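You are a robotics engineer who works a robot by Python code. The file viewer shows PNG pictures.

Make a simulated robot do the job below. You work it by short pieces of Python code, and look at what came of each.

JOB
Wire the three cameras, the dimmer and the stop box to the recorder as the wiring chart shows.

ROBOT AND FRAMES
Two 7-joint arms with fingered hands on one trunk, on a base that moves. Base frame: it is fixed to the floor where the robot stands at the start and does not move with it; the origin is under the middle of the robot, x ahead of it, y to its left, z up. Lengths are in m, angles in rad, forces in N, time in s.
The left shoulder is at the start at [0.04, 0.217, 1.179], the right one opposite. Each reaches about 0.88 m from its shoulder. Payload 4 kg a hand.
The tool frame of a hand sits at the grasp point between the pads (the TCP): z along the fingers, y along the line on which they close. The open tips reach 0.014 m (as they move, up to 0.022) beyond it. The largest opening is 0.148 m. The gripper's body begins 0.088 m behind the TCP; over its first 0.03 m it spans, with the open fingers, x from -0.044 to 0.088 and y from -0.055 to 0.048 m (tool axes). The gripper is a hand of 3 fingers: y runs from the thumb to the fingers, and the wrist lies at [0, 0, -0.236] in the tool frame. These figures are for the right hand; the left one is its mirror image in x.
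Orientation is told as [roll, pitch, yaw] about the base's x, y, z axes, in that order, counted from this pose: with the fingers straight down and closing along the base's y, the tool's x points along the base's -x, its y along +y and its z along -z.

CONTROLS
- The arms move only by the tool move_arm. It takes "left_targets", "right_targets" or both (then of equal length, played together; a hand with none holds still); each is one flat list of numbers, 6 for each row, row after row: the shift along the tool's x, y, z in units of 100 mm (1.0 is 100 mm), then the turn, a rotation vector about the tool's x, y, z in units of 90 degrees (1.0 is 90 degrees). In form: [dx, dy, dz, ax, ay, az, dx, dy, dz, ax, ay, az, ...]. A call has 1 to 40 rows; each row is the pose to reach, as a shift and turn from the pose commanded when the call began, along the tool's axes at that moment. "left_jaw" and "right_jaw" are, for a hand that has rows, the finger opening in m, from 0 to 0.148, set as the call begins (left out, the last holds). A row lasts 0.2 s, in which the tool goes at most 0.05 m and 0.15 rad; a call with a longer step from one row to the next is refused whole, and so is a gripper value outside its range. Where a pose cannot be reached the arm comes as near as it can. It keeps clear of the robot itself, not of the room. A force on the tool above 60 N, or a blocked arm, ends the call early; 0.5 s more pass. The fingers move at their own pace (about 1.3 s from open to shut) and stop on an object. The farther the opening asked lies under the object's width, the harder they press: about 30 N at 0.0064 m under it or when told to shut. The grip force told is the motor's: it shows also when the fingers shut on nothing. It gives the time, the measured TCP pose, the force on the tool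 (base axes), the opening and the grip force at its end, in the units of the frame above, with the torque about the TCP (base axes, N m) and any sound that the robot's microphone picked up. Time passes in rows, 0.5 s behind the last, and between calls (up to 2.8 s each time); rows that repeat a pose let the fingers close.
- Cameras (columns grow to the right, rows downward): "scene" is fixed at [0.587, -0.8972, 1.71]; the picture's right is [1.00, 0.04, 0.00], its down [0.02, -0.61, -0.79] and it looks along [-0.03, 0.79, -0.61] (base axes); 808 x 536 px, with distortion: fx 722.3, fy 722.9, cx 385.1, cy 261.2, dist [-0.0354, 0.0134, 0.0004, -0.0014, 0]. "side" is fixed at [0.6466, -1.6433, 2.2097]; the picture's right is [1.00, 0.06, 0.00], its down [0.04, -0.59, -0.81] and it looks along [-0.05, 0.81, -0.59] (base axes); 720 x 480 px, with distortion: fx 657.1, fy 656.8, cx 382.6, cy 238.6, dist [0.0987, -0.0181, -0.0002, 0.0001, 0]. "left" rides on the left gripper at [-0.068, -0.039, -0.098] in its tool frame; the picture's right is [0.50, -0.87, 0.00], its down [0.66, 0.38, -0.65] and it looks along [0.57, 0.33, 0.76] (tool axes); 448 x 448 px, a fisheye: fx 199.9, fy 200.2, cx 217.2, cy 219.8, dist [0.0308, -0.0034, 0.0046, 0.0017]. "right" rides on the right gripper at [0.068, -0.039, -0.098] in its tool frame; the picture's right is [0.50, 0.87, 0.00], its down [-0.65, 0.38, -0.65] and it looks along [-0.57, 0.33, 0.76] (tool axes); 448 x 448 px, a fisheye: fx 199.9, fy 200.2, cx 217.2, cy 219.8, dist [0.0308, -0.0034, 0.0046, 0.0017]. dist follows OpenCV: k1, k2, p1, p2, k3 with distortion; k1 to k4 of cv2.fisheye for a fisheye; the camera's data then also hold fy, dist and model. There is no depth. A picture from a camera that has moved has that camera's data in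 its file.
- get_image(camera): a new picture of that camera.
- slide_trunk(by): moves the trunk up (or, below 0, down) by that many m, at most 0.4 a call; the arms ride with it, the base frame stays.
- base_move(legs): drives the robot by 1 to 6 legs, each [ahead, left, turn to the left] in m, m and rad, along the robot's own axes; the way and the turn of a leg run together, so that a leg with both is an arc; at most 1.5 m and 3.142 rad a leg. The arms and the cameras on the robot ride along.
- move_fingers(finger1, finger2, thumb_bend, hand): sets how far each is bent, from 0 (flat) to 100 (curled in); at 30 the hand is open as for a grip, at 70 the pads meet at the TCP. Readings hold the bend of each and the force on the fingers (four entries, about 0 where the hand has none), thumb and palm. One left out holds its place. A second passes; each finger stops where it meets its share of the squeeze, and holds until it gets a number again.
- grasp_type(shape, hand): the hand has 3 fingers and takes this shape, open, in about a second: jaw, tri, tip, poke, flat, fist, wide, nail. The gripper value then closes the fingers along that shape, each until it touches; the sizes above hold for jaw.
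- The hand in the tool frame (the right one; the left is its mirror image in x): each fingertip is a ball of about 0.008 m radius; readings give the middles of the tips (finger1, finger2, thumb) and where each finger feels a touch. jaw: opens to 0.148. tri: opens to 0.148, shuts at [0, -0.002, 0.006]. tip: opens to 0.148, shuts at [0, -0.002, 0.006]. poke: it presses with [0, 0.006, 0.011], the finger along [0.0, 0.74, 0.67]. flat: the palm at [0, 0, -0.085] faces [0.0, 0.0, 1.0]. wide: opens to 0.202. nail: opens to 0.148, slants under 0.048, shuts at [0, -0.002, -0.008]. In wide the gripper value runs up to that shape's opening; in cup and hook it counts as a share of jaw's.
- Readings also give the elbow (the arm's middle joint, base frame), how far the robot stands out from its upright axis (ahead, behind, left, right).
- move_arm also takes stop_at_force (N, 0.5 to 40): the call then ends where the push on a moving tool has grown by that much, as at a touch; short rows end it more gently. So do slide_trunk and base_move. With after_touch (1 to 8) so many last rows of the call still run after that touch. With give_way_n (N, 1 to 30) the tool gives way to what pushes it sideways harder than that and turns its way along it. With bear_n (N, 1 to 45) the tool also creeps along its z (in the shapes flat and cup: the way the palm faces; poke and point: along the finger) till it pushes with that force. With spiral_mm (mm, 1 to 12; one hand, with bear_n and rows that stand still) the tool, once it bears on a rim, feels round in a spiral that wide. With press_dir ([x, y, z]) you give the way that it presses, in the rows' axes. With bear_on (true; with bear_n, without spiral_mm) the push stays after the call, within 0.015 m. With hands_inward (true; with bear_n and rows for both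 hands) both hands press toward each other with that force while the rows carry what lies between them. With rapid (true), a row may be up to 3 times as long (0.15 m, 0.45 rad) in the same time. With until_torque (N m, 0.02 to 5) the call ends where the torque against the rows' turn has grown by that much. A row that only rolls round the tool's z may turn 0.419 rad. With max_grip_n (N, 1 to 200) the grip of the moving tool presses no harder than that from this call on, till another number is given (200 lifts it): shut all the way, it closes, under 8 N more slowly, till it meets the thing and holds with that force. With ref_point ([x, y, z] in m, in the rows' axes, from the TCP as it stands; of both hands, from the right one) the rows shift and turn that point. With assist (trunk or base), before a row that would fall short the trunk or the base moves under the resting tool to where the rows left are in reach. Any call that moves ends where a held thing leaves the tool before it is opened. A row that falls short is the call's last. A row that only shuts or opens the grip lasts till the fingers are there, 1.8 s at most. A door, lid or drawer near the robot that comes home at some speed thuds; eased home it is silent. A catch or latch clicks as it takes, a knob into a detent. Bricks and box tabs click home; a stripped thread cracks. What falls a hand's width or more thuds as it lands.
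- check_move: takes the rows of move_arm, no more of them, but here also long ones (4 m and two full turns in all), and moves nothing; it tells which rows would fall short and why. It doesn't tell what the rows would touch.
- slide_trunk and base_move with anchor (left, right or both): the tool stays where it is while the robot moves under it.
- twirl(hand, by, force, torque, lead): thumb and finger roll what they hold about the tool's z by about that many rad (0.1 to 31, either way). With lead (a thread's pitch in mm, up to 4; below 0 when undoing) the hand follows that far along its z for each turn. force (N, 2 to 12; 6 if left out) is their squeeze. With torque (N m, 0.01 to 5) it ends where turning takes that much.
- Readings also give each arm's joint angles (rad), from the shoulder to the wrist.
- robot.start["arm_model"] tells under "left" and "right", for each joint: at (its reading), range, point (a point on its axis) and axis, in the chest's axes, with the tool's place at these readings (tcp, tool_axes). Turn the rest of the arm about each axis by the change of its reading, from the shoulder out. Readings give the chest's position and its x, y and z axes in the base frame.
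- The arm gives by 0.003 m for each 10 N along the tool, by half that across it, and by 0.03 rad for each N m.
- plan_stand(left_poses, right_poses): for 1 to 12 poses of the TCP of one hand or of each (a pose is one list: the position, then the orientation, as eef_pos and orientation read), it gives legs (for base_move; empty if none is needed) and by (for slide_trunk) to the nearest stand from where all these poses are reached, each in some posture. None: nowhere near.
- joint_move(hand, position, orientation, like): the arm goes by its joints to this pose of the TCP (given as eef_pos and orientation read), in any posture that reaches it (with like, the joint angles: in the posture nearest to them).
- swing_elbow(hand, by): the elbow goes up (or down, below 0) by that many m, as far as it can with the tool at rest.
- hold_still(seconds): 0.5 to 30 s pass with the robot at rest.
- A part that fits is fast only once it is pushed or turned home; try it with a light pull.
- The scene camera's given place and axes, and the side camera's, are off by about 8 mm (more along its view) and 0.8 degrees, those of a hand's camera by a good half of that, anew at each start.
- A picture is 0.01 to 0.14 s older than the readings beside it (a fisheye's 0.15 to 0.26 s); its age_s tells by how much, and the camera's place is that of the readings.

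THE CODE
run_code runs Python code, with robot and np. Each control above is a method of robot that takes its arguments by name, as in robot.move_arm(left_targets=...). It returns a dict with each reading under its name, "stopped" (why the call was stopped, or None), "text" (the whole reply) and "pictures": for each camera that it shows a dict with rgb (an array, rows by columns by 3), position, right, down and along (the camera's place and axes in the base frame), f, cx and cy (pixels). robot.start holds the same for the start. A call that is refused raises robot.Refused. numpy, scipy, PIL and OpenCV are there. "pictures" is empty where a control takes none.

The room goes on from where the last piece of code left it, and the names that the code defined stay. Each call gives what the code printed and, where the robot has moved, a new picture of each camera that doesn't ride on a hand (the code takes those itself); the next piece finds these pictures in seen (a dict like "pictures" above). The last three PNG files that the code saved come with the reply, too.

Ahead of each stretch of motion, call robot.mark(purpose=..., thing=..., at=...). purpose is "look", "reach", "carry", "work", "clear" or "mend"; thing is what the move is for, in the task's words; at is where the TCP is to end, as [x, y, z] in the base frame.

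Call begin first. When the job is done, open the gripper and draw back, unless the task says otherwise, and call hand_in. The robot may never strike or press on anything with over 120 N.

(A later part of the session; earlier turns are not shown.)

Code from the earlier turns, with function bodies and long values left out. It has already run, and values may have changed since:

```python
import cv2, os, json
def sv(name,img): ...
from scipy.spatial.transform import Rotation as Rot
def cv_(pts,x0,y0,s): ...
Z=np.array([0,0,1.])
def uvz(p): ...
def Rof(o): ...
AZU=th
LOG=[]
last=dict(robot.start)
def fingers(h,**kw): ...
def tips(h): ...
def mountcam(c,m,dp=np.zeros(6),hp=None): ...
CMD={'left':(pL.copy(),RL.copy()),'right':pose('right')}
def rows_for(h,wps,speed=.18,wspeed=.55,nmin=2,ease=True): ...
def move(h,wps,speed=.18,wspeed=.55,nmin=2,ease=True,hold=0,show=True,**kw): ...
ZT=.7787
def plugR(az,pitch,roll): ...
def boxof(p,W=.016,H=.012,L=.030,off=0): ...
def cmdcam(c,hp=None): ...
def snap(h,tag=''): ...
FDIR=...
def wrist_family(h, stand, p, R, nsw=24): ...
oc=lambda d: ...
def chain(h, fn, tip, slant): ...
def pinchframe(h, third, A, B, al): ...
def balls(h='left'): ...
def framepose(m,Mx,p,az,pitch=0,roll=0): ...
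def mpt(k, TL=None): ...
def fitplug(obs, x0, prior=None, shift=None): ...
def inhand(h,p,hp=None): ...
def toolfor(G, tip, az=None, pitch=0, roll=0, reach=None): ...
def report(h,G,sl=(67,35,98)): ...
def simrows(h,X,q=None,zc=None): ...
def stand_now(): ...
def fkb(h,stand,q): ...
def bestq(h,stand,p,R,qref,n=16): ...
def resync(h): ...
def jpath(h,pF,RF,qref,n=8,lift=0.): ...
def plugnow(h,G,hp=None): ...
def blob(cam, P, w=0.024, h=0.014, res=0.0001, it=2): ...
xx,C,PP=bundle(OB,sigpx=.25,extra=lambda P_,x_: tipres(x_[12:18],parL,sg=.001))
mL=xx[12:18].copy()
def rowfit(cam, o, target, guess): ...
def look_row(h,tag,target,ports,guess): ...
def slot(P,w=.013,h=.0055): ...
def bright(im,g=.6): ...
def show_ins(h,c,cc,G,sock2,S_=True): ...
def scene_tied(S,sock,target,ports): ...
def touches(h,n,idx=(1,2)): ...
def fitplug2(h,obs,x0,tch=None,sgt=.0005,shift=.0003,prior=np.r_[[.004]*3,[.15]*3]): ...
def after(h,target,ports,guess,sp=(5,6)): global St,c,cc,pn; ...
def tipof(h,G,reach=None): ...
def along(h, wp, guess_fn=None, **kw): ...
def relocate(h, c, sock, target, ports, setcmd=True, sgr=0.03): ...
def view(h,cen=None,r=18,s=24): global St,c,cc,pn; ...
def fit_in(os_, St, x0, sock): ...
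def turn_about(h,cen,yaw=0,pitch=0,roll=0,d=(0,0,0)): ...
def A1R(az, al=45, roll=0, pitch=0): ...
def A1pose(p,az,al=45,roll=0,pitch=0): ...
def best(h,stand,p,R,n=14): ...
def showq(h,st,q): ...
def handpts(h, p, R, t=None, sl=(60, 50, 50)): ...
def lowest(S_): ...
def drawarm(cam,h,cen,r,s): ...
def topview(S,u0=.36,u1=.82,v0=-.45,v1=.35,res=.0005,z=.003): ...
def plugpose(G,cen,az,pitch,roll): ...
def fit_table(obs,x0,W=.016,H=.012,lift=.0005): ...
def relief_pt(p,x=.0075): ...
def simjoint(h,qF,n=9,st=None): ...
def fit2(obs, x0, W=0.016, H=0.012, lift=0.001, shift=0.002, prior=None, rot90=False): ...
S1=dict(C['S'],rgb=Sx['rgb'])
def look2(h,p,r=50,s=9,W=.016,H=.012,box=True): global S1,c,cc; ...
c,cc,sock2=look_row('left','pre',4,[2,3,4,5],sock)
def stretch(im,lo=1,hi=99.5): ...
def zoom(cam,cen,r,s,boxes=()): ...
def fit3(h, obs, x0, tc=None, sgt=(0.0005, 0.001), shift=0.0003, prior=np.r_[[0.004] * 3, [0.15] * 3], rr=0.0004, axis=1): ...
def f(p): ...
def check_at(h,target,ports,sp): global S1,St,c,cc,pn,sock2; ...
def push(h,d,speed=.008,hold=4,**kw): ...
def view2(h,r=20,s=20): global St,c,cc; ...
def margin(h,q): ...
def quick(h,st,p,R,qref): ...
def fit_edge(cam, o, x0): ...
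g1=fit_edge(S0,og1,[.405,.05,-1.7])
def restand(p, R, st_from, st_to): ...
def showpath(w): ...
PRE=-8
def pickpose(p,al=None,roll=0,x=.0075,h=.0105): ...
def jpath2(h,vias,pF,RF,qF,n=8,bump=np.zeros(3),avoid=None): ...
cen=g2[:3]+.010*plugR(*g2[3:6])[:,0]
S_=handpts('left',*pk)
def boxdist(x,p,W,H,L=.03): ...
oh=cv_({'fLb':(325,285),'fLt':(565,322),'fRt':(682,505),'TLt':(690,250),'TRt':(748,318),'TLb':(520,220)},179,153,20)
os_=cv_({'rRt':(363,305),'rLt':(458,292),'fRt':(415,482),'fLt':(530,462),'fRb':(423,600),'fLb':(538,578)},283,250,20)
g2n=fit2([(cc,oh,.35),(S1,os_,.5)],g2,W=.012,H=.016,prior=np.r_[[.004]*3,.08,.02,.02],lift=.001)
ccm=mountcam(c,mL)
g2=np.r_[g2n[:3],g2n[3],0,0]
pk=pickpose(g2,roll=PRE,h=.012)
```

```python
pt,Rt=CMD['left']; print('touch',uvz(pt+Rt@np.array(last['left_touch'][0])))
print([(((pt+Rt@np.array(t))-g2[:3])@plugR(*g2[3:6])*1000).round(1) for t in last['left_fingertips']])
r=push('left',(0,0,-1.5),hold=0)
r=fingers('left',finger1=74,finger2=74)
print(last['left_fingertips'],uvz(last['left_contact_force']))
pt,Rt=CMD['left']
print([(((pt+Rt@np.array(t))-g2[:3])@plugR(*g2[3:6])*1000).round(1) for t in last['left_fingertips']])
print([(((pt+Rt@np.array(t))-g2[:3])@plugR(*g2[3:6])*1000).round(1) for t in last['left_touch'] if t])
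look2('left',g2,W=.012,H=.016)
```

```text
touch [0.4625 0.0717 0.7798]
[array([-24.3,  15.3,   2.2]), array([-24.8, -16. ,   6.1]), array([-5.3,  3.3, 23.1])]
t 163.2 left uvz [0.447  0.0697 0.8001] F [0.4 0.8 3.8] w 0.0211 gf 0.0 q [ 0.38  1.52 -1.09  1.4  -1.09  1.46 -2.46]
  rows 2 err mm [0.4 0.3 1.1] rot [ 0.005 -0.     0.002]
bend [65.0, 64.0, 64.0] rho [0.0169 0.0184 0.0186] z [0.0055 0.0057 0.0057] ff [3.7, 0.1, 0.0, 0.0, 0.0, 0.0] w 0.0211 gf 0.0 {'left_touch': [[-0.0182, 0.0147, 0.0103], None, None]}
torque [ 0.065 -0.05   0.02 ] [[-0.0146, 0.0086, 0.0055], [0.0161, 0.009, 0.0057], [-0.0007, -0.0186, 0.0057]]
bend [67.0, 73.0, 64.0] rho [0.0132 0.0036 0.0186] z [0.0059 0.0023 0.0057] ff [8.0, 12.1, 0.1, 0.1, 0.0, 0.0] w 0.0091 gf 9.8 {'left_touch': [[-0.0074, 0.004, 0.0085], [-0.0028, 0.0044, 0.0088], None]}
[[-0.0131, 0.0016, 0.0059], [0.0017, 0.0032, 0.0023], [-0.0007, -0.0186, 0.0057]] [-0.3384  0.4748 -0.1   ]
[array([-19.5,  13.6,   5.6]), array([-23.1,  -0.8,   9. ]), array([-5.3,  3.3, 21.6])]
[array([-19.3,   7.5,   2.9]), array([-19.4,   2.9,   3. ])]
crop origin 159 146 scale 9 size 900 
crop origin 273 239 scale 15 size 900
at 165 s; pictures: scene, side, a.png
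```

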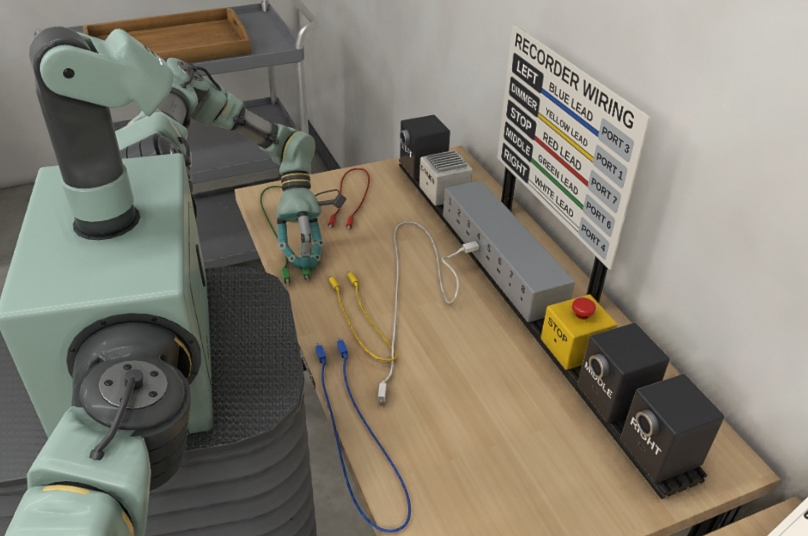

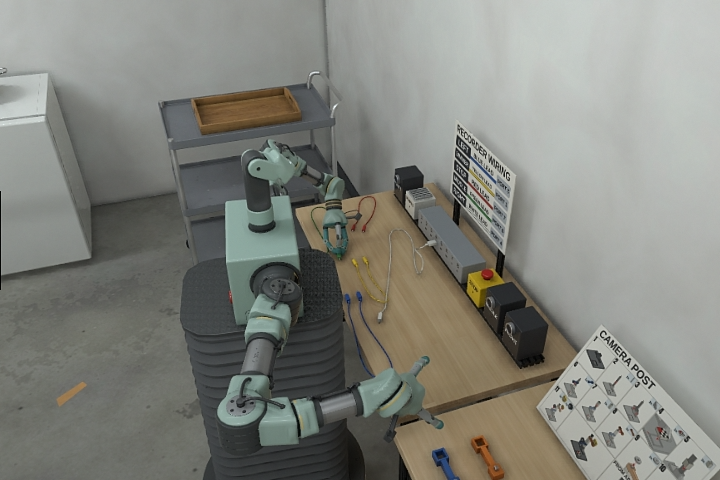

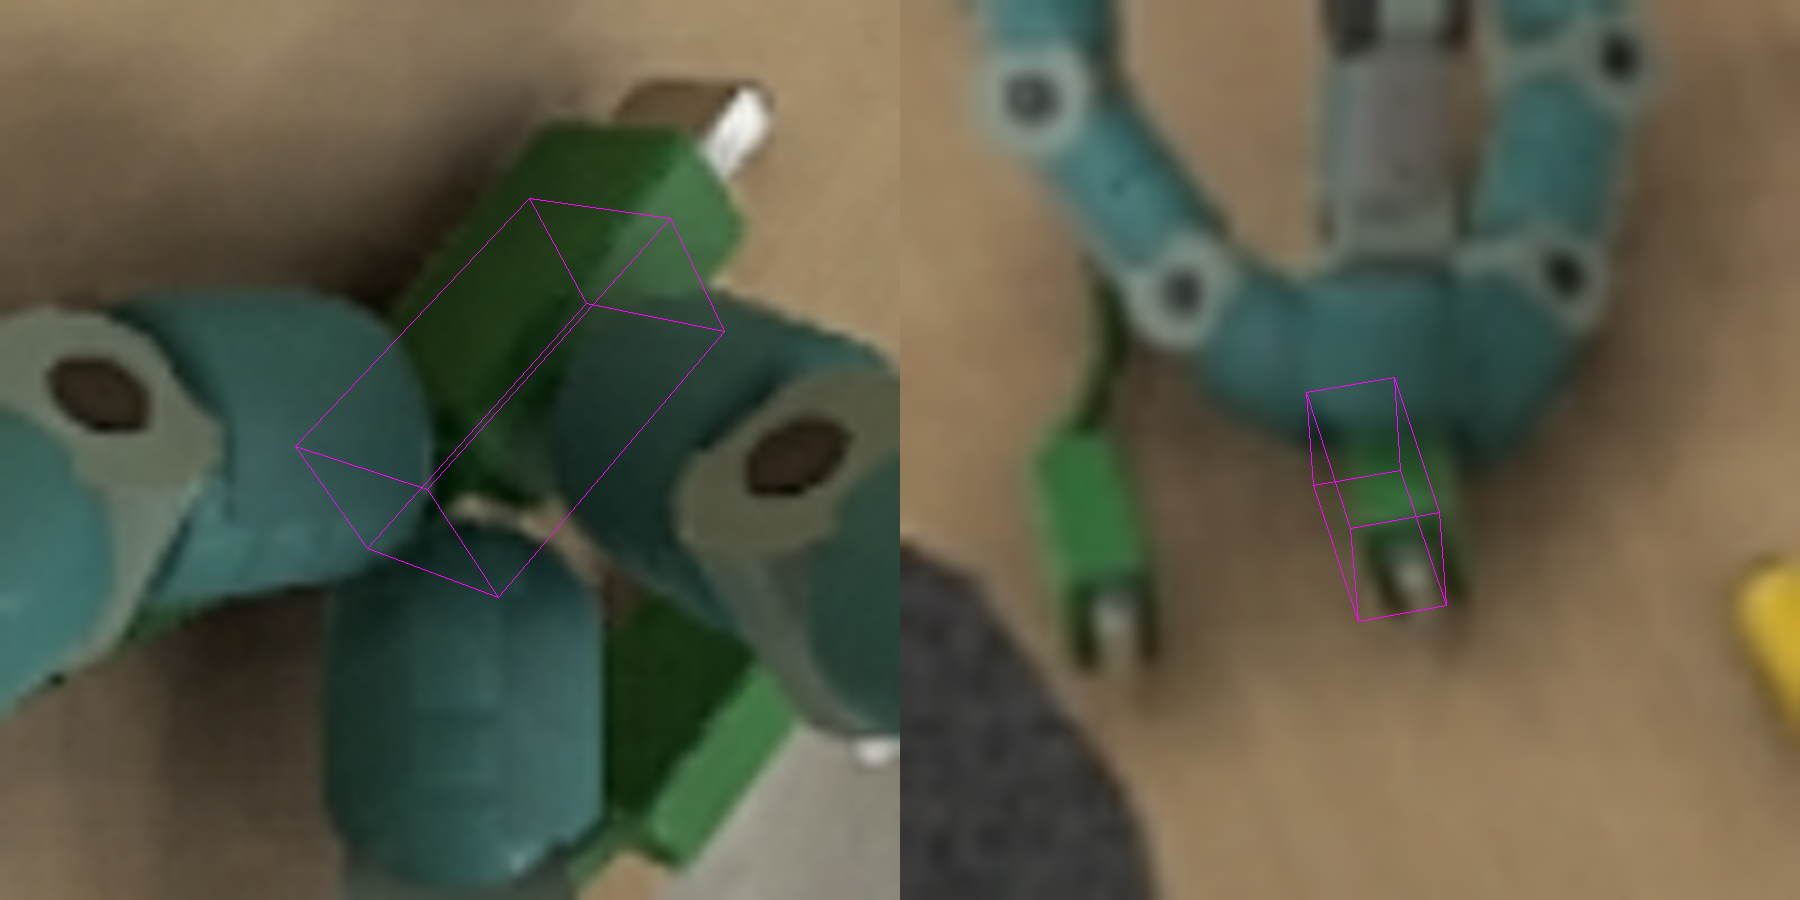

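```python
for r_ in LOG[-32:]:
    if 'left_fingertips' in r_: print(r_['clock'],r_['left_bend'],(np.array(r_['left_fingertips'])[:2]*1000).round(1).tolist(),r_['left_finger forces'][:3],[None if t is None else (np.array(t)*1000).round(1).tolist() for t in r_.get('left_touch',[])])
c=snap('left','g'); cc=cmdcam(c)
cen=g2[:3]+.006*plugR(*g2[3:6])[:,0]
sv('a.png',np.hstack([zoom(cc,cen,30,15),zoom(S1,g2[:3],22,20)[:880].repeat(1,0) if False else cv2.resize(zoom(S1,g2[:3],18,25),(900,900))]))
```

```text
97.2 [88.0, 63.0, 72.0] [[13.9, -9.0, -22.7], [14.1, 10.3, 10.3]] [0.1, 10.4, 0.0] [None, [13.4, 8.9, 8.9], [5.0, 1.1, 5.8]]
98.7 [88.0, 63.0, 73.0] [[13.9, -9.0, -22.7], [15.4, 10.5, 10.3]] [0.0, 9.9, 0.0] [None, [13.8, 6.9, 8.6], [3.7, 2.5, 7.8]]
100.1 [89.0, 64.0, 76.0] [[12.9, -11.3, -23.9], [15.1, 10.5, 7.2]] [0.1, 4.8, 0.0] [None, [12.9, 9.3, 6.6], [3.9, 1.7, 4.1]]
103.7 [90.0, 65.0, 71.0] [[15.3, -8.9, -27.8], [16.4, 12.0, 1.3]] [0.0, 5.2, 0.0] [None, [13.6, 10.2, 1.1], [4.2, 2.1, 0.2]]
109.2 [89.0, 65.0, 72.0] [[15.3, -8.9, -23.8], [17.4, 12.5, -0.3]] [0.6, 5.6, 0.0] [[21.5, -8.4, -19.3], [15.0, 11.2, -0.8], [3.8, 3.7, -3.6]]
110.0 [88.0, 69.0, 56.0] [[13.7, -8.0, -22.5], [13.4, 11.9, -3.6]] [3.5, 3.3, 0.0] [[9.5, 1.8, -17.0], [12.2, 7.7, -4.7], None]
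111.7 [88.0, 69.0, 56.0] [[13.6, -6.7, -22.9], [12.5, 10.2, -3.2]] [3.2, 3.0, 0.1] [[11.3, 1.1, -16.2], [11.8, 8.1, -4.9], None]
116.5 [88.0, 69.0, 56.0] [[15.2, -7.3, -23.6], [12.5, 10.2, -3.2]] [2.9, 3.0, 0.0] [[11.0, 1.4, -16.2], [11.2, 8.1, -5.2], None]
117.9 [88.0, 56.0, 58.0] [[14.1, -8.2, -23.3], [29.1, 17.6, 6.6]] [0.0, 2.7, 0.0] [None, [31.4, 13.9, 15.4], None]
120.0 [88.0, 54.0, 57.0] [[14.1, -8.2, -23.3], [31.7, 17.6, 6.4]] [0.0, 0.0, 0.0] []
125.0 [88.0, 55.0, 57.0] [[14.1, -8.2, -23.3], [31.7, 17.6, 6.4]] [0.0, 0.1, 0.0] []
127.2 [65.0, 65.0, 65.0] [[-15.3, 9.3, 6.2], [14.9, 9.4, 6.3]] [0.0, 0.0, 0.0] []
128.8 [65.0, 65.0, 64.0] [[-15.3, 9.3, 6.2], [14.9, 9.4, 6.3]] [0.1, 0.0, 0.0] []
129.9 [70.0, 70.0, 64.0] [[-8.0, 3.3, 5.6], [9.3, 4.0, 4.5]] [13.7, 13.6, 0.1] [[-4.1, 2.8, 8.3], [5.3, 3.3, 7.7], None]
131.5 [70.0, 69.0, 64.0] [[-8.2, 6.0, 5.3], [8.8, 5.7, 5.6]] [13.8, 13.9, 0.0] [[-4.5, 5.0, 7.9], [4.3, 5.3, 7.0], None]
133.9 [70.0, 69.0, 64.0] [[-8.2, 6.0, 5.3], [8.8, 5.7, 5.6]] [13.5, 13.7, 0.1] [[-3.8, 4.6, 7.4], [4.1, 6.0, 8.2], None]
135.2 [70.0, 69.0, 64.0] [[-8.2, 6.0, 5.3], [8.8, 5.7, 5.6]] [13.6, 13.5, 0.0] [[-3.0, 4.9, 7.7], [3.8, 6.0, 7.9], None]
136.7 [70.0, 69.0, 64.0] [[-8.2, 6.0, 5.3], [8.8, 5.7, 5.6]] [13.6, 13.5, 0.0] [[-3.1, 5.1, 8.0], [3.2, 5.3, 8.5], None]
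138.8 [69.0, 69.0, 64.0] [[-7.6, 7.2, 4.9], [7.9, 6.8, 5.3]] [13.3, 13.5, 0.0] [[-3.3, 6.0, 8.1], [4.1, 6.1, 7.5], None]
140.6 [69.0, 68.0, 64.0] [[-7.8, 8.7, 5.8], [8.3, 9.3, 6.1]] [17.2, 13.7, 0.0] [[-4.4, 6.5, 9.8], [5.0, 8.5, 9.1], None]
142.5 [68.0, 68.0, 64.0] [[-7.5, 10.6, 5.5], [7.8, 11.4, 6.2]] [20.3, 15.9, 0.1] [[-6.2, 9.3, 10.8], [5.0, 9.8, 9.4], None]
144.4 [67.0, 67.0, 64.0] [[-7.9, 11.9, 5.8], [7.5, 11.9, 6.3]] [17.5, 19.6, 0.1] [[-5.2, 11.1, 11.1], [5.8, 10.7, 11.1], None]
145.9 [67.0, 67.0, 64.0] [[-8.0, 13.7, 5.9], [8.1, 14.1, 6.1]] [21.7, 20.5, 0.0] [[-5.9, 11.8, 11.5], [5.8, 11.8, 12.3], None]
147.8 [69.0, 69.0, 64.0] [[-7.5, 6.7, 5.6], [8.4, 6.8, 5.2]] [11.8, 13.0, 0.0] [[-1.8, 7.4, 5.7], [4.3, 5.8, 8.5], None]
148.7 [62.0, 63.0, 62.0] [[-19.7, 11.8, 6.7], [18.6, 10.6, 6.3]] [0.1, 0.0, 0.0] []
150.1 [63.0, 63.0, 62.0] [[-18.7, 10.0, 5.9], [18.6, 10.6, 6.3]] [0.1, 0.1, 0.0] []
152.6 [63.0, 63.0, 62.0] [[-18.7, 10.0, 5.9], [18.6, 10.6, 6.3]] [0.0, 0.0, 0.0] []
158.9 [63.0, 63.0, 62.0] [[-18.7, 10.0, 5.9], [18.6, 10.6, 6.3]] [0.1, 0.0, 0.0] []
160.3 [65.0, 65.0, 64.0] [[-16.0, 9.2, 6.0], [16.1, 9.0, 5.7]] [0.1, 0.0, 0.0] []
162.5 [65.0, 64.0, 64.0] [[-15.4, 8.3, 5.7], [16.1, 9.0, 5.7]] [1.9, 0.0, 0.0] [[-18.4, 15.5, 10.4], None, None]
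163.2 [65.0, 64.0, 64.0] [[-14.6, 8.6, 5.5], [16.1, 9.0, 5.7]] [3.7, 0.1, 0.0] [[-18.2, 14.7, 10.3], None, None]
164.3 [67.0, 73.0, 64.0] [[-13.1, 1.6, 5.9], [1.7, 3.2, 2.3]] [8.0, 12.1, 0.1] [[-7.4, 4.0, 8.5], [-2.8, 4.4, 8.8], None]
crop origin 191 153 scale 15 size 900 
crop origin 286 254 scale 25 size 900
at 165 s; pictures: a.png
```

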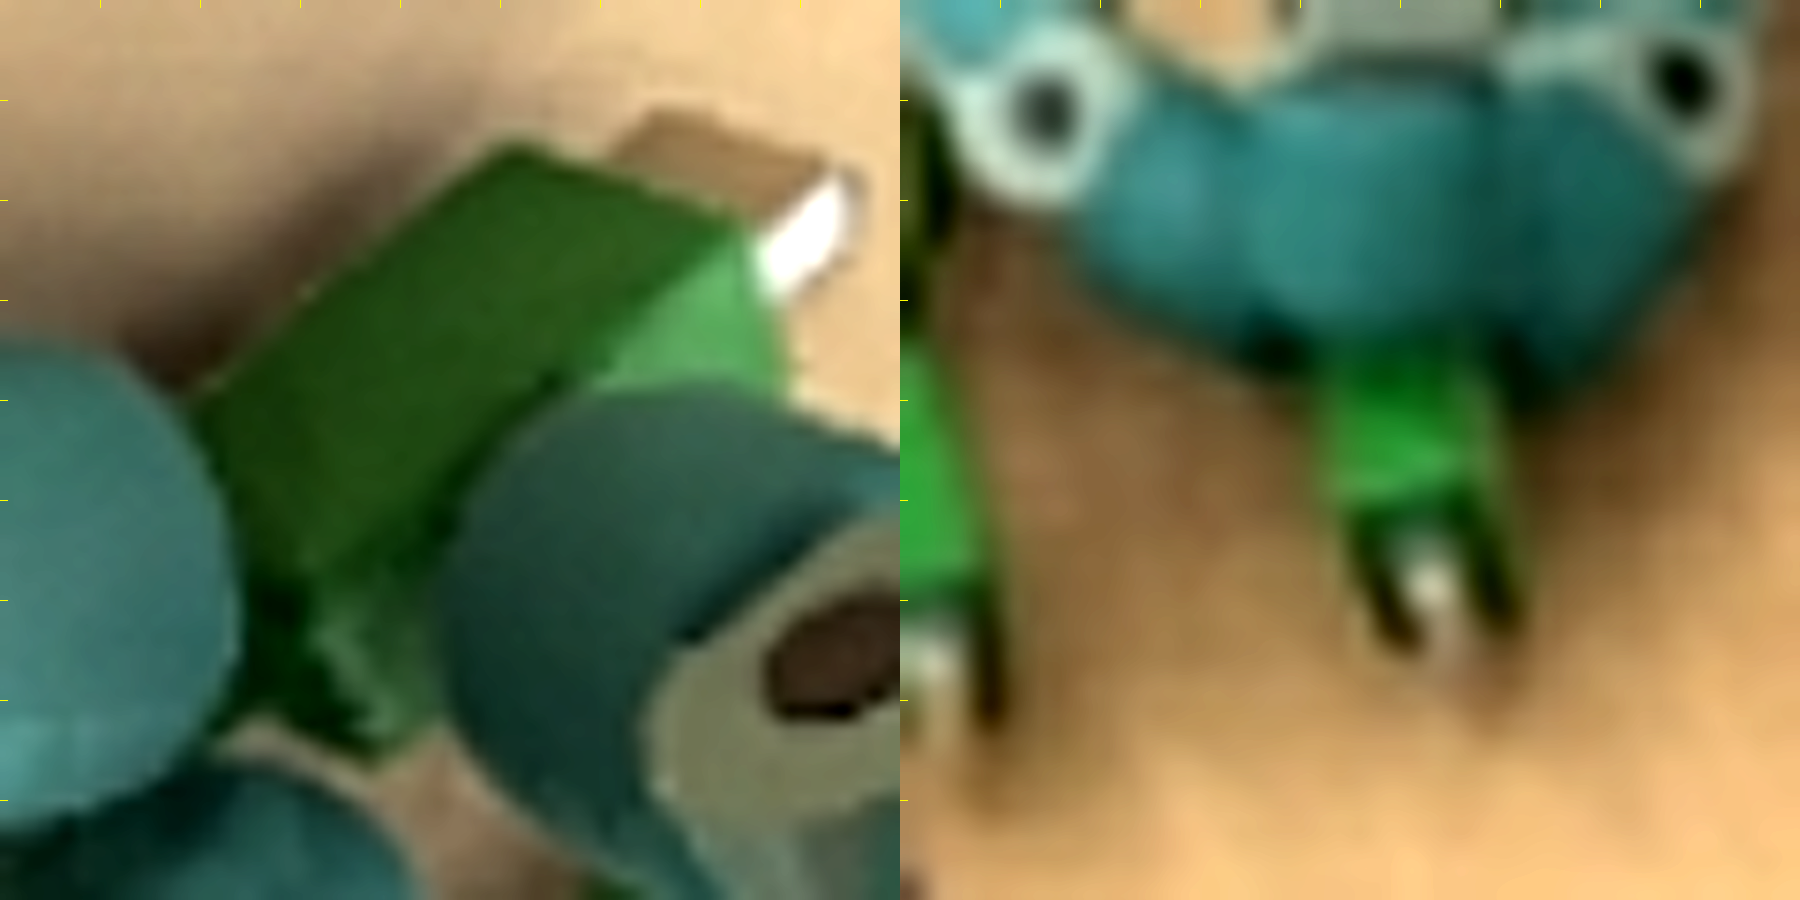

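```python
rr_=robot.get_image(camera='scene'); print({k:v for k,v in rr_.items() if k not in('pictures','text')})
S1=dict(C['S'],rgb=rr_['pictures']['scene']['rgb'])
oh=cv_({'fLb':(515,138),'fLt':(742,228),'fRt':(790,388),'rRt':(380,765),'TLb':(665,105),'TLt':(838,165)},191,153,15)
os_=cv_({'fRt':(440,512),'fLt':(590,485),'fRb':(490,660),'fLb':(630,630)},286,254,25)
g2g=fit2([(cc,oh,.35),(S1,os_,.5)],g2,W=.012,H=.016,prior=np.r_[[.01]*3,.3,.3,.3],lift=.002)
pt,Rt=CMD['left']
print([(((pt+Rt@np.array(t))-g2g[:3])@plugR(*g2g[3:6])*1000).round(1) for t in last['left_fingertips']])
print([(((pt+Rt@np.array(t))-g2g[:3])@plugR(*g2g[3:6])*1000).round(1) for t in last['left_touch'] if t])
sv('a.png',np.hstack([zoom(cc,g2g[:3]-.005*plugR(*g2g[3:6])[:,0],45,10,[boxof(g2g,.012,.016),boxof(g2g,.0045,.012,.009,.0195)]),zoom(S1,g2[:3],30,15,[boxof(g2g,.012,.016)])]))
```

```text
{'stopped': None, 'taken': ''}
centre [0.4441 0.0411 0.7869] az -99.9 pitch 3.1 roll 9.7 rms 0.76 sd [0.5 0.8 0.8] [0.9 0.9 1.2] shift [1.1 1.4 1.5]
[array([-26. ,  10.9,   4.6]), array([-28.3,  -3. ,  10.6]), array([-10.2,   4.6,  21.1])]
[array([-25.5,   4.5,   2.9]), array([-25.2,  -0.1,   3.8])]
crop origin 171 141 scale 10 size 900 
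crop origin 274 242 scale 15 size 900
at 165 s; pictures: a.png
```

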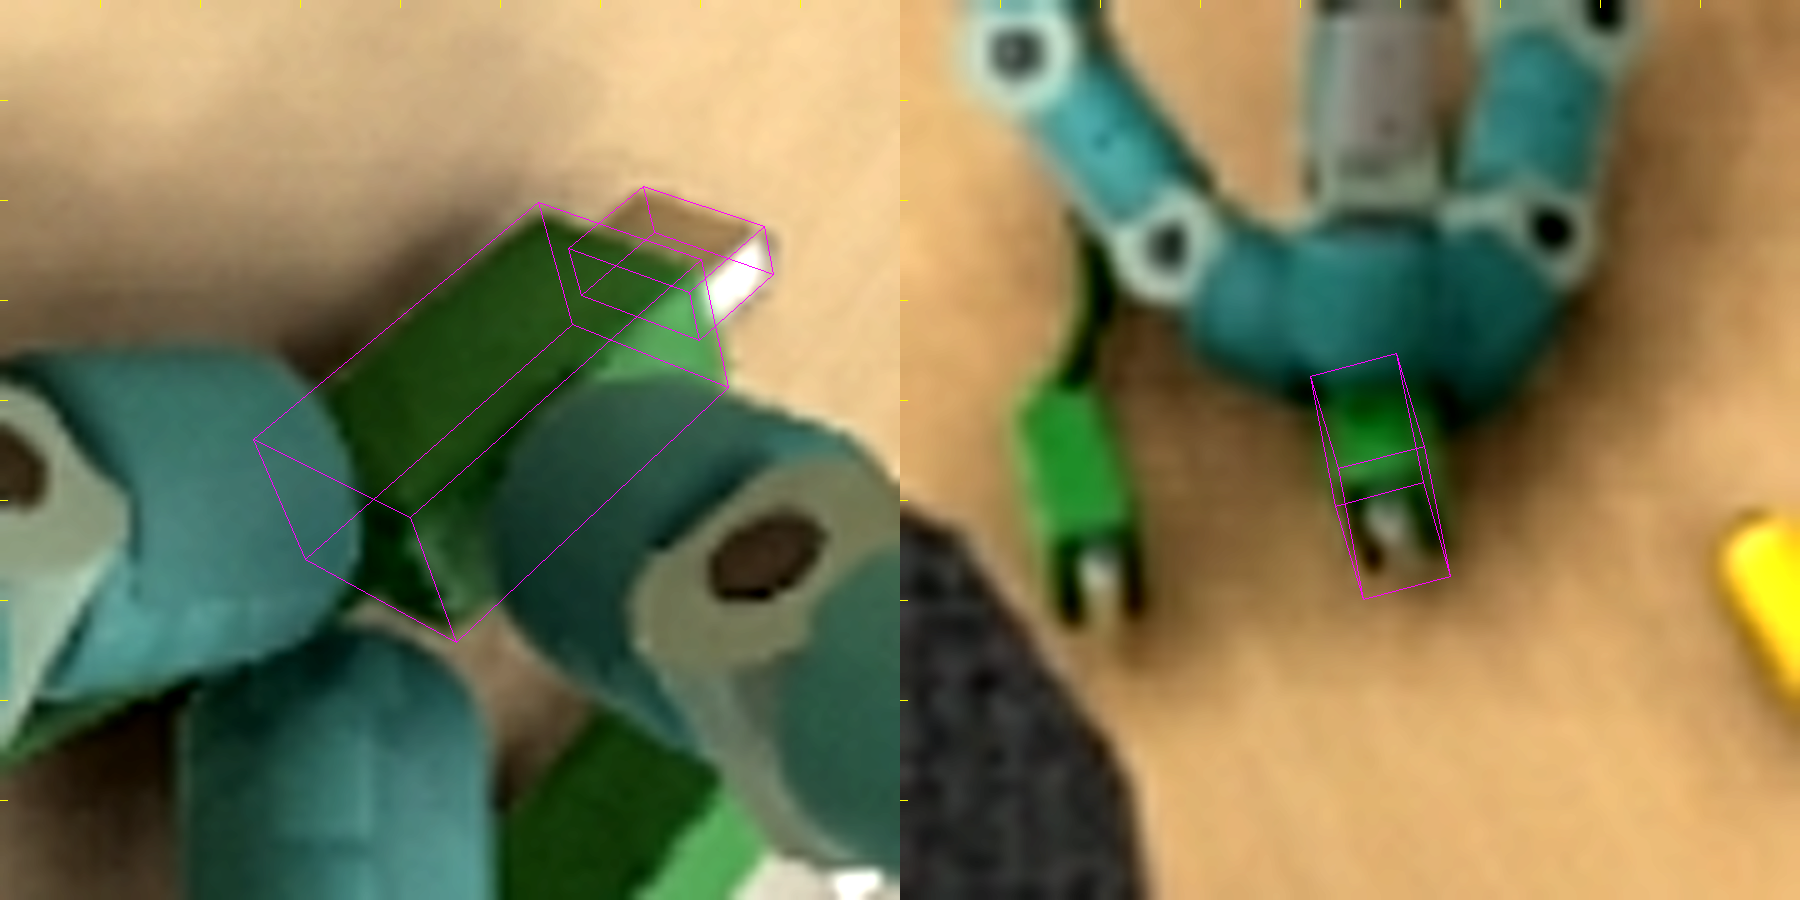

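```python
r=fingers('left',finger1=74)
print(last['left_fingertips'],uvz(last['left_contact_force']))
look2('left',g2g,W=.012,H=.016)
```

```text
bend [74.0, 74.0, 64.0] rho [0.0063 0.0073 0.0192] z [0.0016 0.0003 0.0063] ff [0.1, 0.0, 0.0, 0.0, 0.0, 0.1] w 0.0101 gf 0.1 {'left_touch': [[-0.0074, 0.004, 0.0085], [-0.0028, 0.0044, 0.0088], None]}
[[0.0015, 0.0061, 0.0016], [0.0041, -0.006, 0.0003], [-0.0005, -0.0192, 0.0063]] [0.0282 0.315  0.4   ]
crop origin 163 138 scale 9 size 900 
crop origin 275 241 scale 15 size 900
at 166 s; pictures: scene, side, a.png
```

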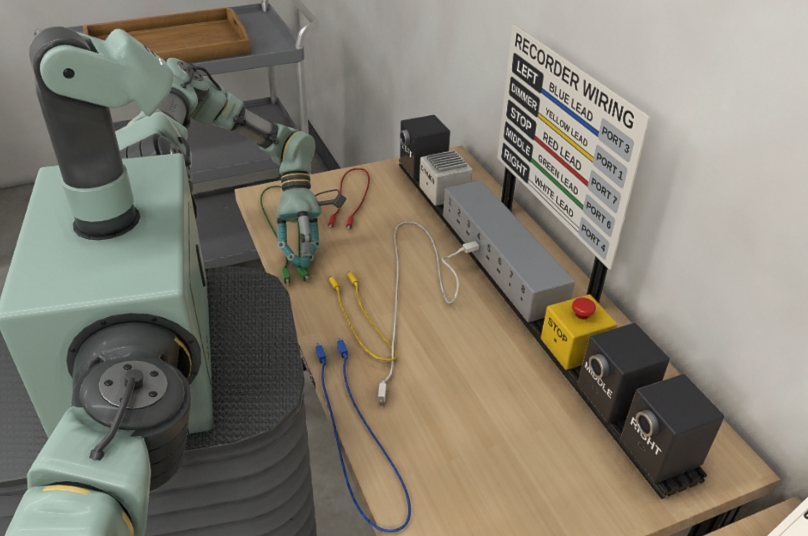

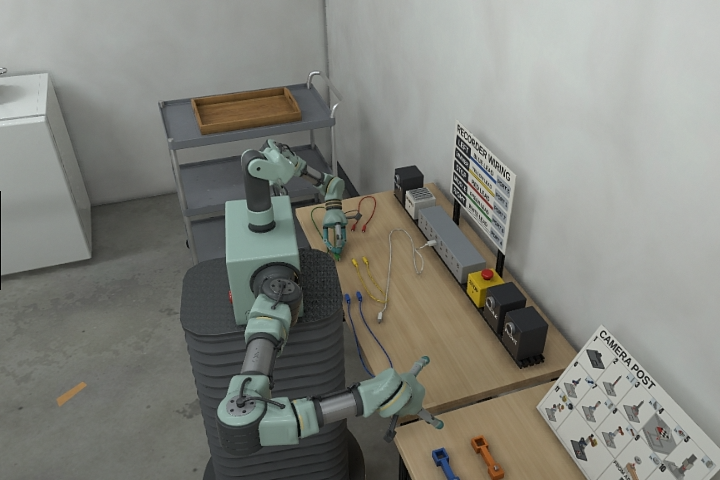

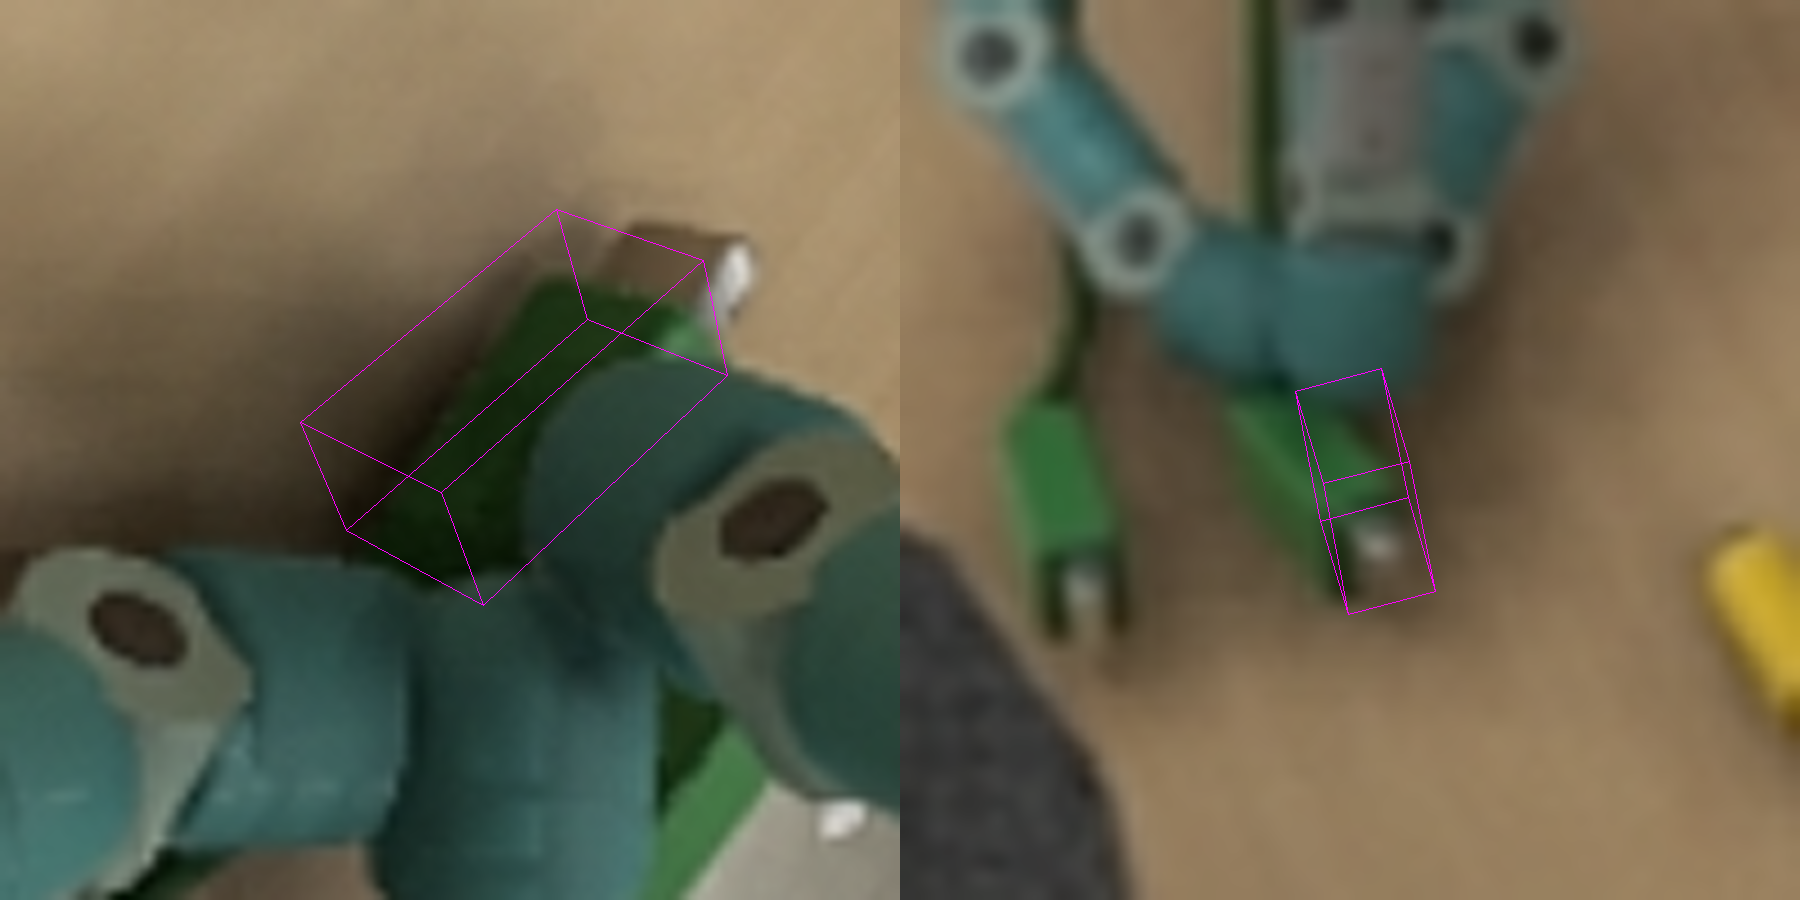

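```python
c=snap('left','g'); cc=cmdcam(c); S1=dict(C['S'],rgb=robot.get_image(camera='scene')['pictures']['scene']['rgb'])
sv('a.png',np.hstack([zoom(cc,cen,30,15),zoom(S1,g2[:3],18,25)]))
```

```text
crop origin 191 153 scale 15 size 900 
crop origin 286 254 scale 25 size 900
at 166 s; pictures: a.png
```

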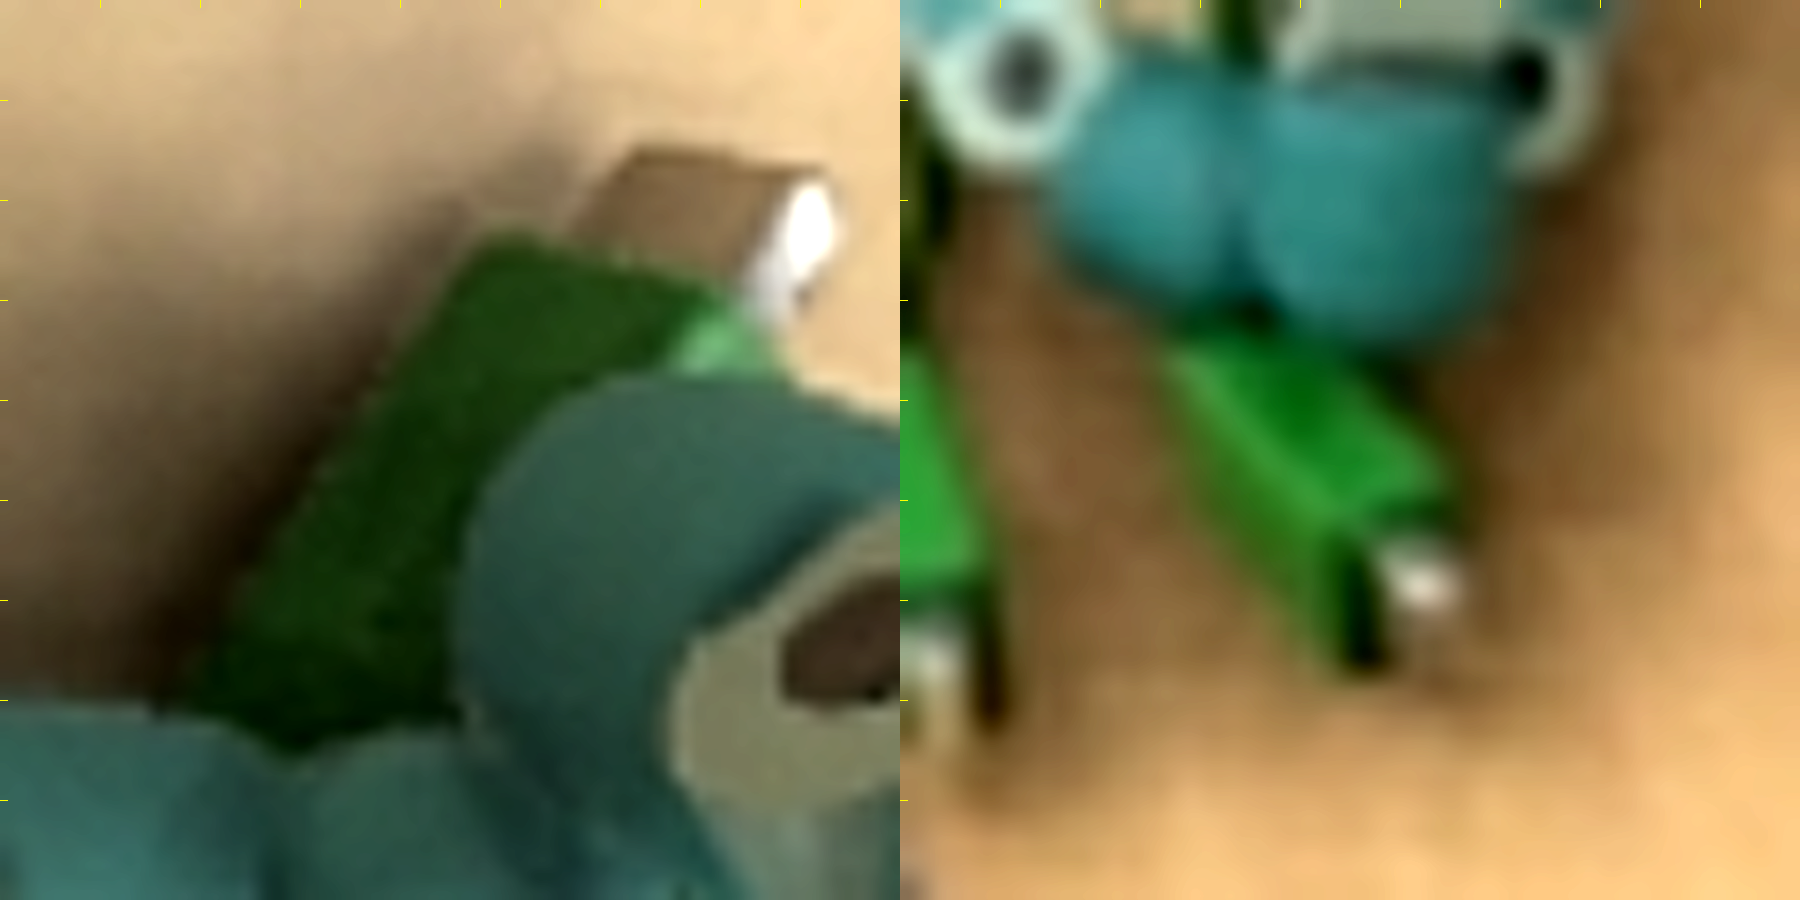

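```python
oh=cv_({'fLb':(485,232),'fLt':(715,290),'rLb':(180,708),'TLb':(637,147),'TLt':(815,170),'TRt':(843,235)},191,153,15)
os_=cv_({'fRt':(432,535),'fLt':(562,492),'fRb':(442,682),'rRt':(262,345)},286,254,25)
g2r=fit2([(cc,oh,.35),(S1,os_,.5)],g2,W=.012,H=.016,prior=np.r_[[.01]*3,.5,.03,.03],lift=.001)
g2=np.r_[g2r[:2],ZT+.008,g2r[3],0,0]
def pickE(p,roll=-8,h=.0115,dy=.0013,x=.0075,al=45):
    P=relief_pt(p,x)+plugR(*p[3:6])[:,1]*dy*(-np.sign(roll)); P[2]=ZT+h; return A1pose(P,np.degrees(p[3]-AZU),al,roll)
pk=pickE(g2)
def tipat(h,i,bend):
    rho=.0081+(70-bend)*.00208; e=FDIR[h][['f1','f2','th'][i]]; return rho*e+[0,0,.0058]
tt=np.array([tipat('left',0,68),tipat('left',1,66.5),tipat('left',2,64.6)])
S_=handpts('left',*pk,t=tt)
print(lowest(S_))
print('to g1',[round((boxdist(x,g1,.012,.016)-r)*1000) for x,r in S_])
print('to g2',[round((boxdist(x,g2,.012,.016)-r)*1000) for x,r in S_])
print([(((pk[0]+pk[1]@t)-g2[:3])@plugR(*g2[3:6])*1000).round(1) for t in tt])
print(uvz(pk[0]),uvz(CMD['left'][0]))
X=rows_for('left',[(CMD['left'][0]+.012*Z,CMD['left'][1]),(pk[0]+.022*Z,pk[1])]); simrows('left',X)
```

```text
centre [0.4371 0.043  0.7873] az -82.9 pitch 1.5 roll 2.3 rms 0.71 sd [0.3 0.5 0.6] [0.7 0.7 1. ] shift [1.2 0.4 0.3]
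[ 22.  40.  68.  93.   3.   9.  26.  58.   0.   2.  15.  49.  51. 142.  87.]
to g1 [24, 38, 61, 90, -1, 4, 33, 76, 26, 40, 66, 93, 71, 197, 126]
to g2 [6, 24, 53, 86, 2, 20, 52, 86, 1, 20, 51, 86, 72, 200, 110]
[array([-22.7,  12. ,   3.5]), array([-23.8, -11.8,   5.7]), array([-4.7,  4. , 22.8])]
[0.4369 0.0657 0.8   ] [0.4466 0.0695 0.799 ]
2 [ 0.32  1.65 -1.15  1.55 -0.79  1.21 -2.35] e 0.0000 elbow [0.25 0.21 1.19] wrist [0.44 0.23 0.99] ax6z 0.00
at 166 s; pictures: none, as the robot has not moved
```

```python
def pickE(p,roll=-8,h=.0115,dy=.001,x=.0075,al=45,daz=0):
    P=relief_pt(p,x)+plugR(*p[3:6])[:,1]*dy*(-np.sign(roll)); P[2]=ZT+h; return A1pose(P,np.degrees(p[3]-AZU)+daz,al,roll)
pk=pickE(g2,daz=-3)
robot.mark(purpose='mend',thing='green lead plug',at=[float(a) for a in pk[0]])
r=move('left',[(CMD['left'][0]+.011*Z,CMD['left'][1]),(pk[0]+.018*Z,pk[1])],speed=.05,wspeed=.3)
r=fingers('left',finger1=68,finger2=67); print(last['left_fingertips'])
look2('left',g2,W=.012,H=.016)
```

```text
t 167.1 left uvz [0.436  0.0652 0.817 ] F [ 0.5 -0.2  0.1] w 0.0106 gf 0.0 q [ 0.33  1.64 -1.15  1.55 -0.83  1.24 -2.38]
  rows 4 err mm [-0.6 -0.4 -1. ] rot [0.004 0.005 0.005]
bend [68.0, 67.0, 64.0] rho [0.0112 0.0132 0.0192] z [0.006  0.0059 0.0063] ff [0.0, 0.0, 0.0, 0.1, 0.0, 0.0] w 0.0112 gf 0.0 {'left_touch': [[-0.0074, 0.004, 0.0085], [-0.0028, 0.0044, 0.0088], None]}
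[[-0.0095, 0.006, 0.006], [0.0117, 0.0062, 0.0059], [-0.0005, -0.0192, 0.0063]]
crop origin 143 142 scale 9 size 900 
crop origin 270 241 scale 15 size 900
at 168 s; pictures: scene, side, a.png
```

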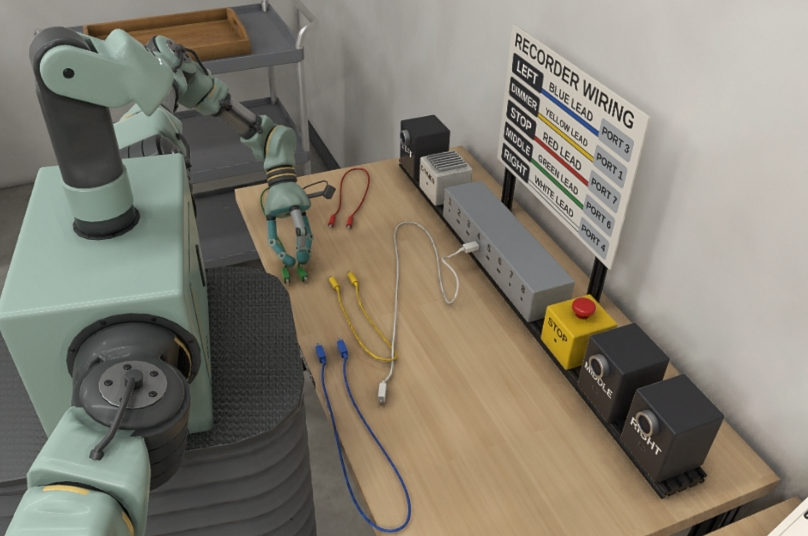

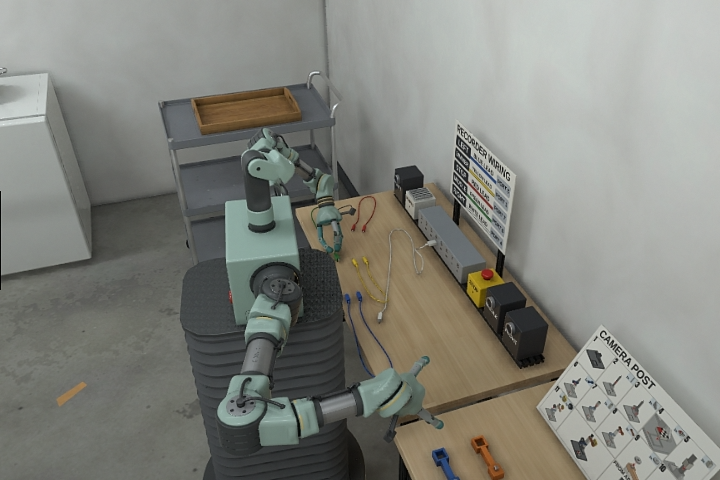

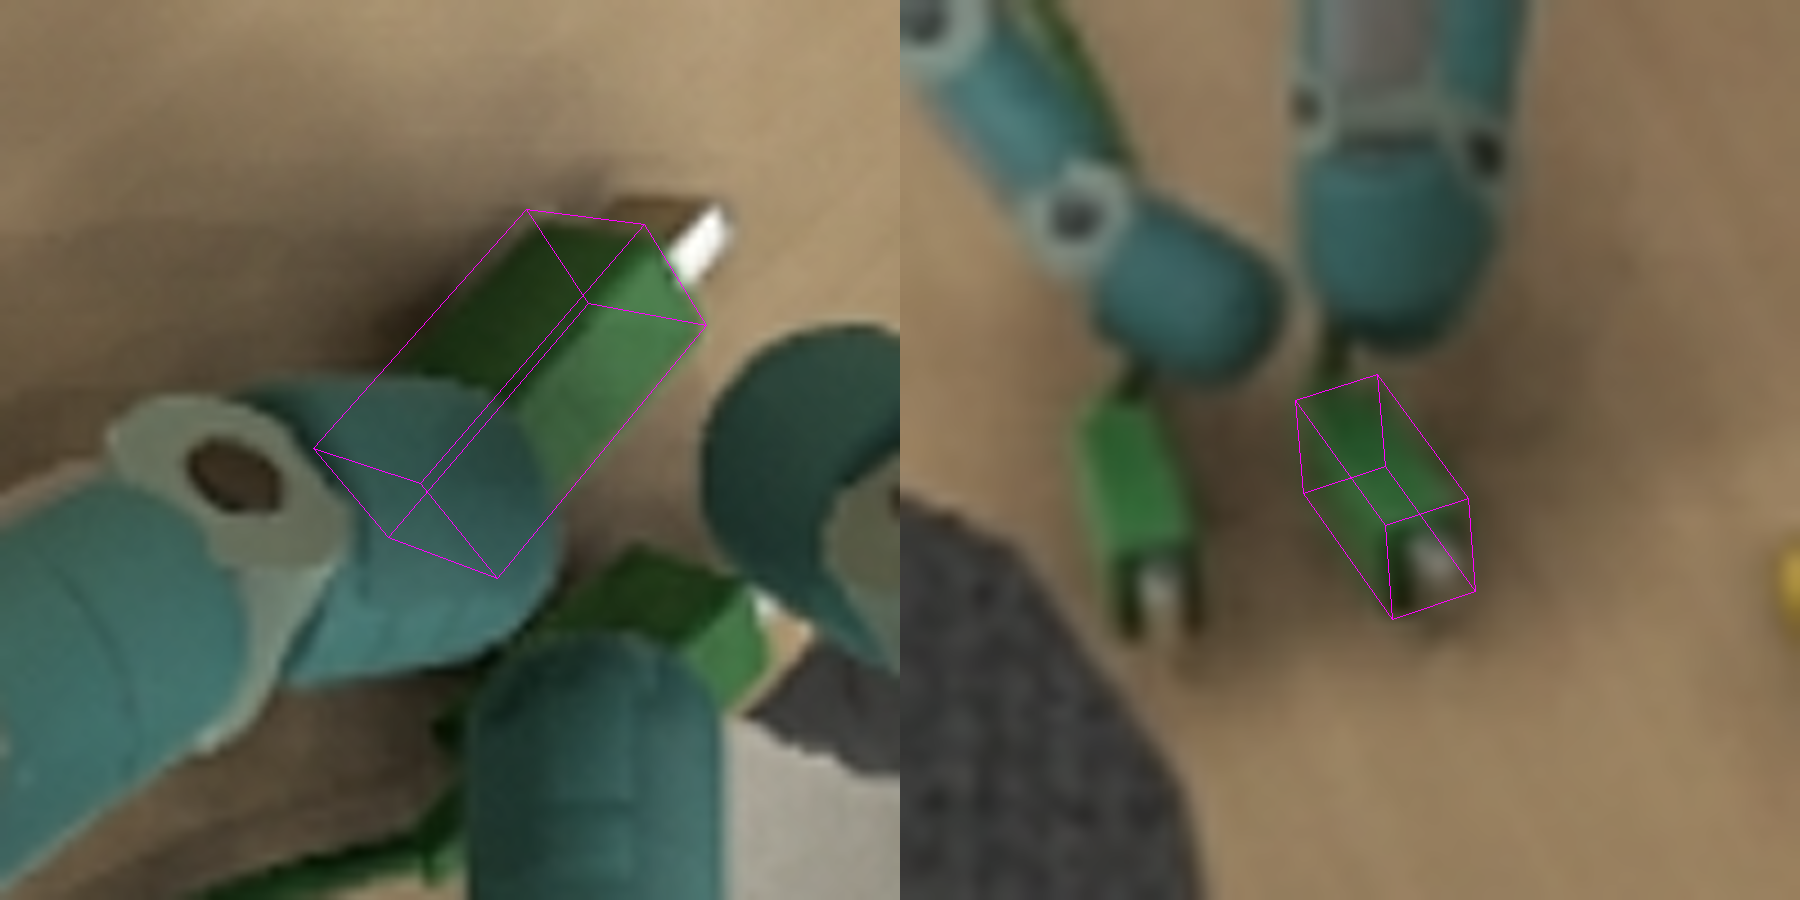

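```python
for r_ in LOG[-24:]:
    if 'left_fingertips' in r_ and r_['clock']>126 and (r_['clock']<133 or r_['clock']>160):
        p_=np.array(r_['left_eef_pos']); R_=Rof(r_['left_orientation'])
        print(r_['clock'],[round(((p_+R_@np.array(t))[2]-ZT)*1000,1) for t in r_['left_fingertips']],[round(((p_+R_@np.array(t))[2]-ZT)*1000,1) for t in r_['left_touch'] if t] if 'left_touch' in r_ else None,r_['left_contact_force'])
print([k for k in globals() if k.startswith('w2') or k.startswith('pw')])
for k in [k for k in globals() if k.startswith('w2') or k.startswith('pw')]:
    v=globals()[k]
    if isinstance(v,np.ndarray) and v.shape==(6,): print(k,uvz(v[:3]),np.degrees(v[3:]-[AZU,0,0]).round(1))
```

```text
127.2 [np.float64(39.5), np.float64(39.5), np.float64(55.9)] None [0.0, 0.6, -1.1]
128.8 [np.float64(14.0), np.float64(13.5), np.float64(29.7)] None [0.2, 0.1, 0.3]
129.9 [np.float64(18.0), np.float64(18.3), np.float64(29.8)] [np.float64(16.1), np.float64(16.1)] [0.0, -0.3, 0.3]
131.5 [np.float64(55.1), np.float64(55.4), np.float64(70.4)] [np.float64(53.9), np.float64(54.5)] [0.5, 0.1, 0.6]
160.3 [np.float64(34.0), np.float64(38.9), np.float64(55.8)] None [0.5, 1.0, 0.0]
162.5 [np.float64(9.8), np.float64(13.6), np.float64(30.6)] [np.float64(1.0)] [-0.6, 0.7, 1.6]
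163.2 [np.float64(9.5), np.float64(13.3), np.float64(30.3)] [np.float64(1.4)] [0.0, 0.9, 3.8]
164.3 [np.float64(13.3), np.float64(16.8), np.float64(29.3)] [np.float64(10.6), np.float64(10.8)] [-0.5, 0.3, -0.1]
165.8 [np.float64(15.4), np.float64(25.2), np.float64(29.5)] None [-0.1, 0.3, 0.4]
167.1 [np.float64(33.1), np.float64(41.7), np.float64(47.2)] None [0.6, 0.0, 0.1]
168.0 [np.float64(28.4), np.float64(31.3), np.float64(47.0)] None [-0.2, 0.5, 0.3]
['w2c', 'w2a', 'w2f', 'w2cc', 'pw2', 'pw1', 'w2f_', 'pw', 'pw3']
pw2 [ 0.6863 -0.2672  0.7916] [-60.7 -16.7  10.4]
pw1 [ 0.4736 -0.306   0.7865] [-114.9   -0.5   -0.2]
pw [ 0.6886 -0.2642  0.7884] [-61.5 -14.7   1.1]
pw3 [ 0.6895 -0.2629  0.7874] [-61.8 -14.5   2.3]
at 168 s; pictures: none, as the robot has not moved
```

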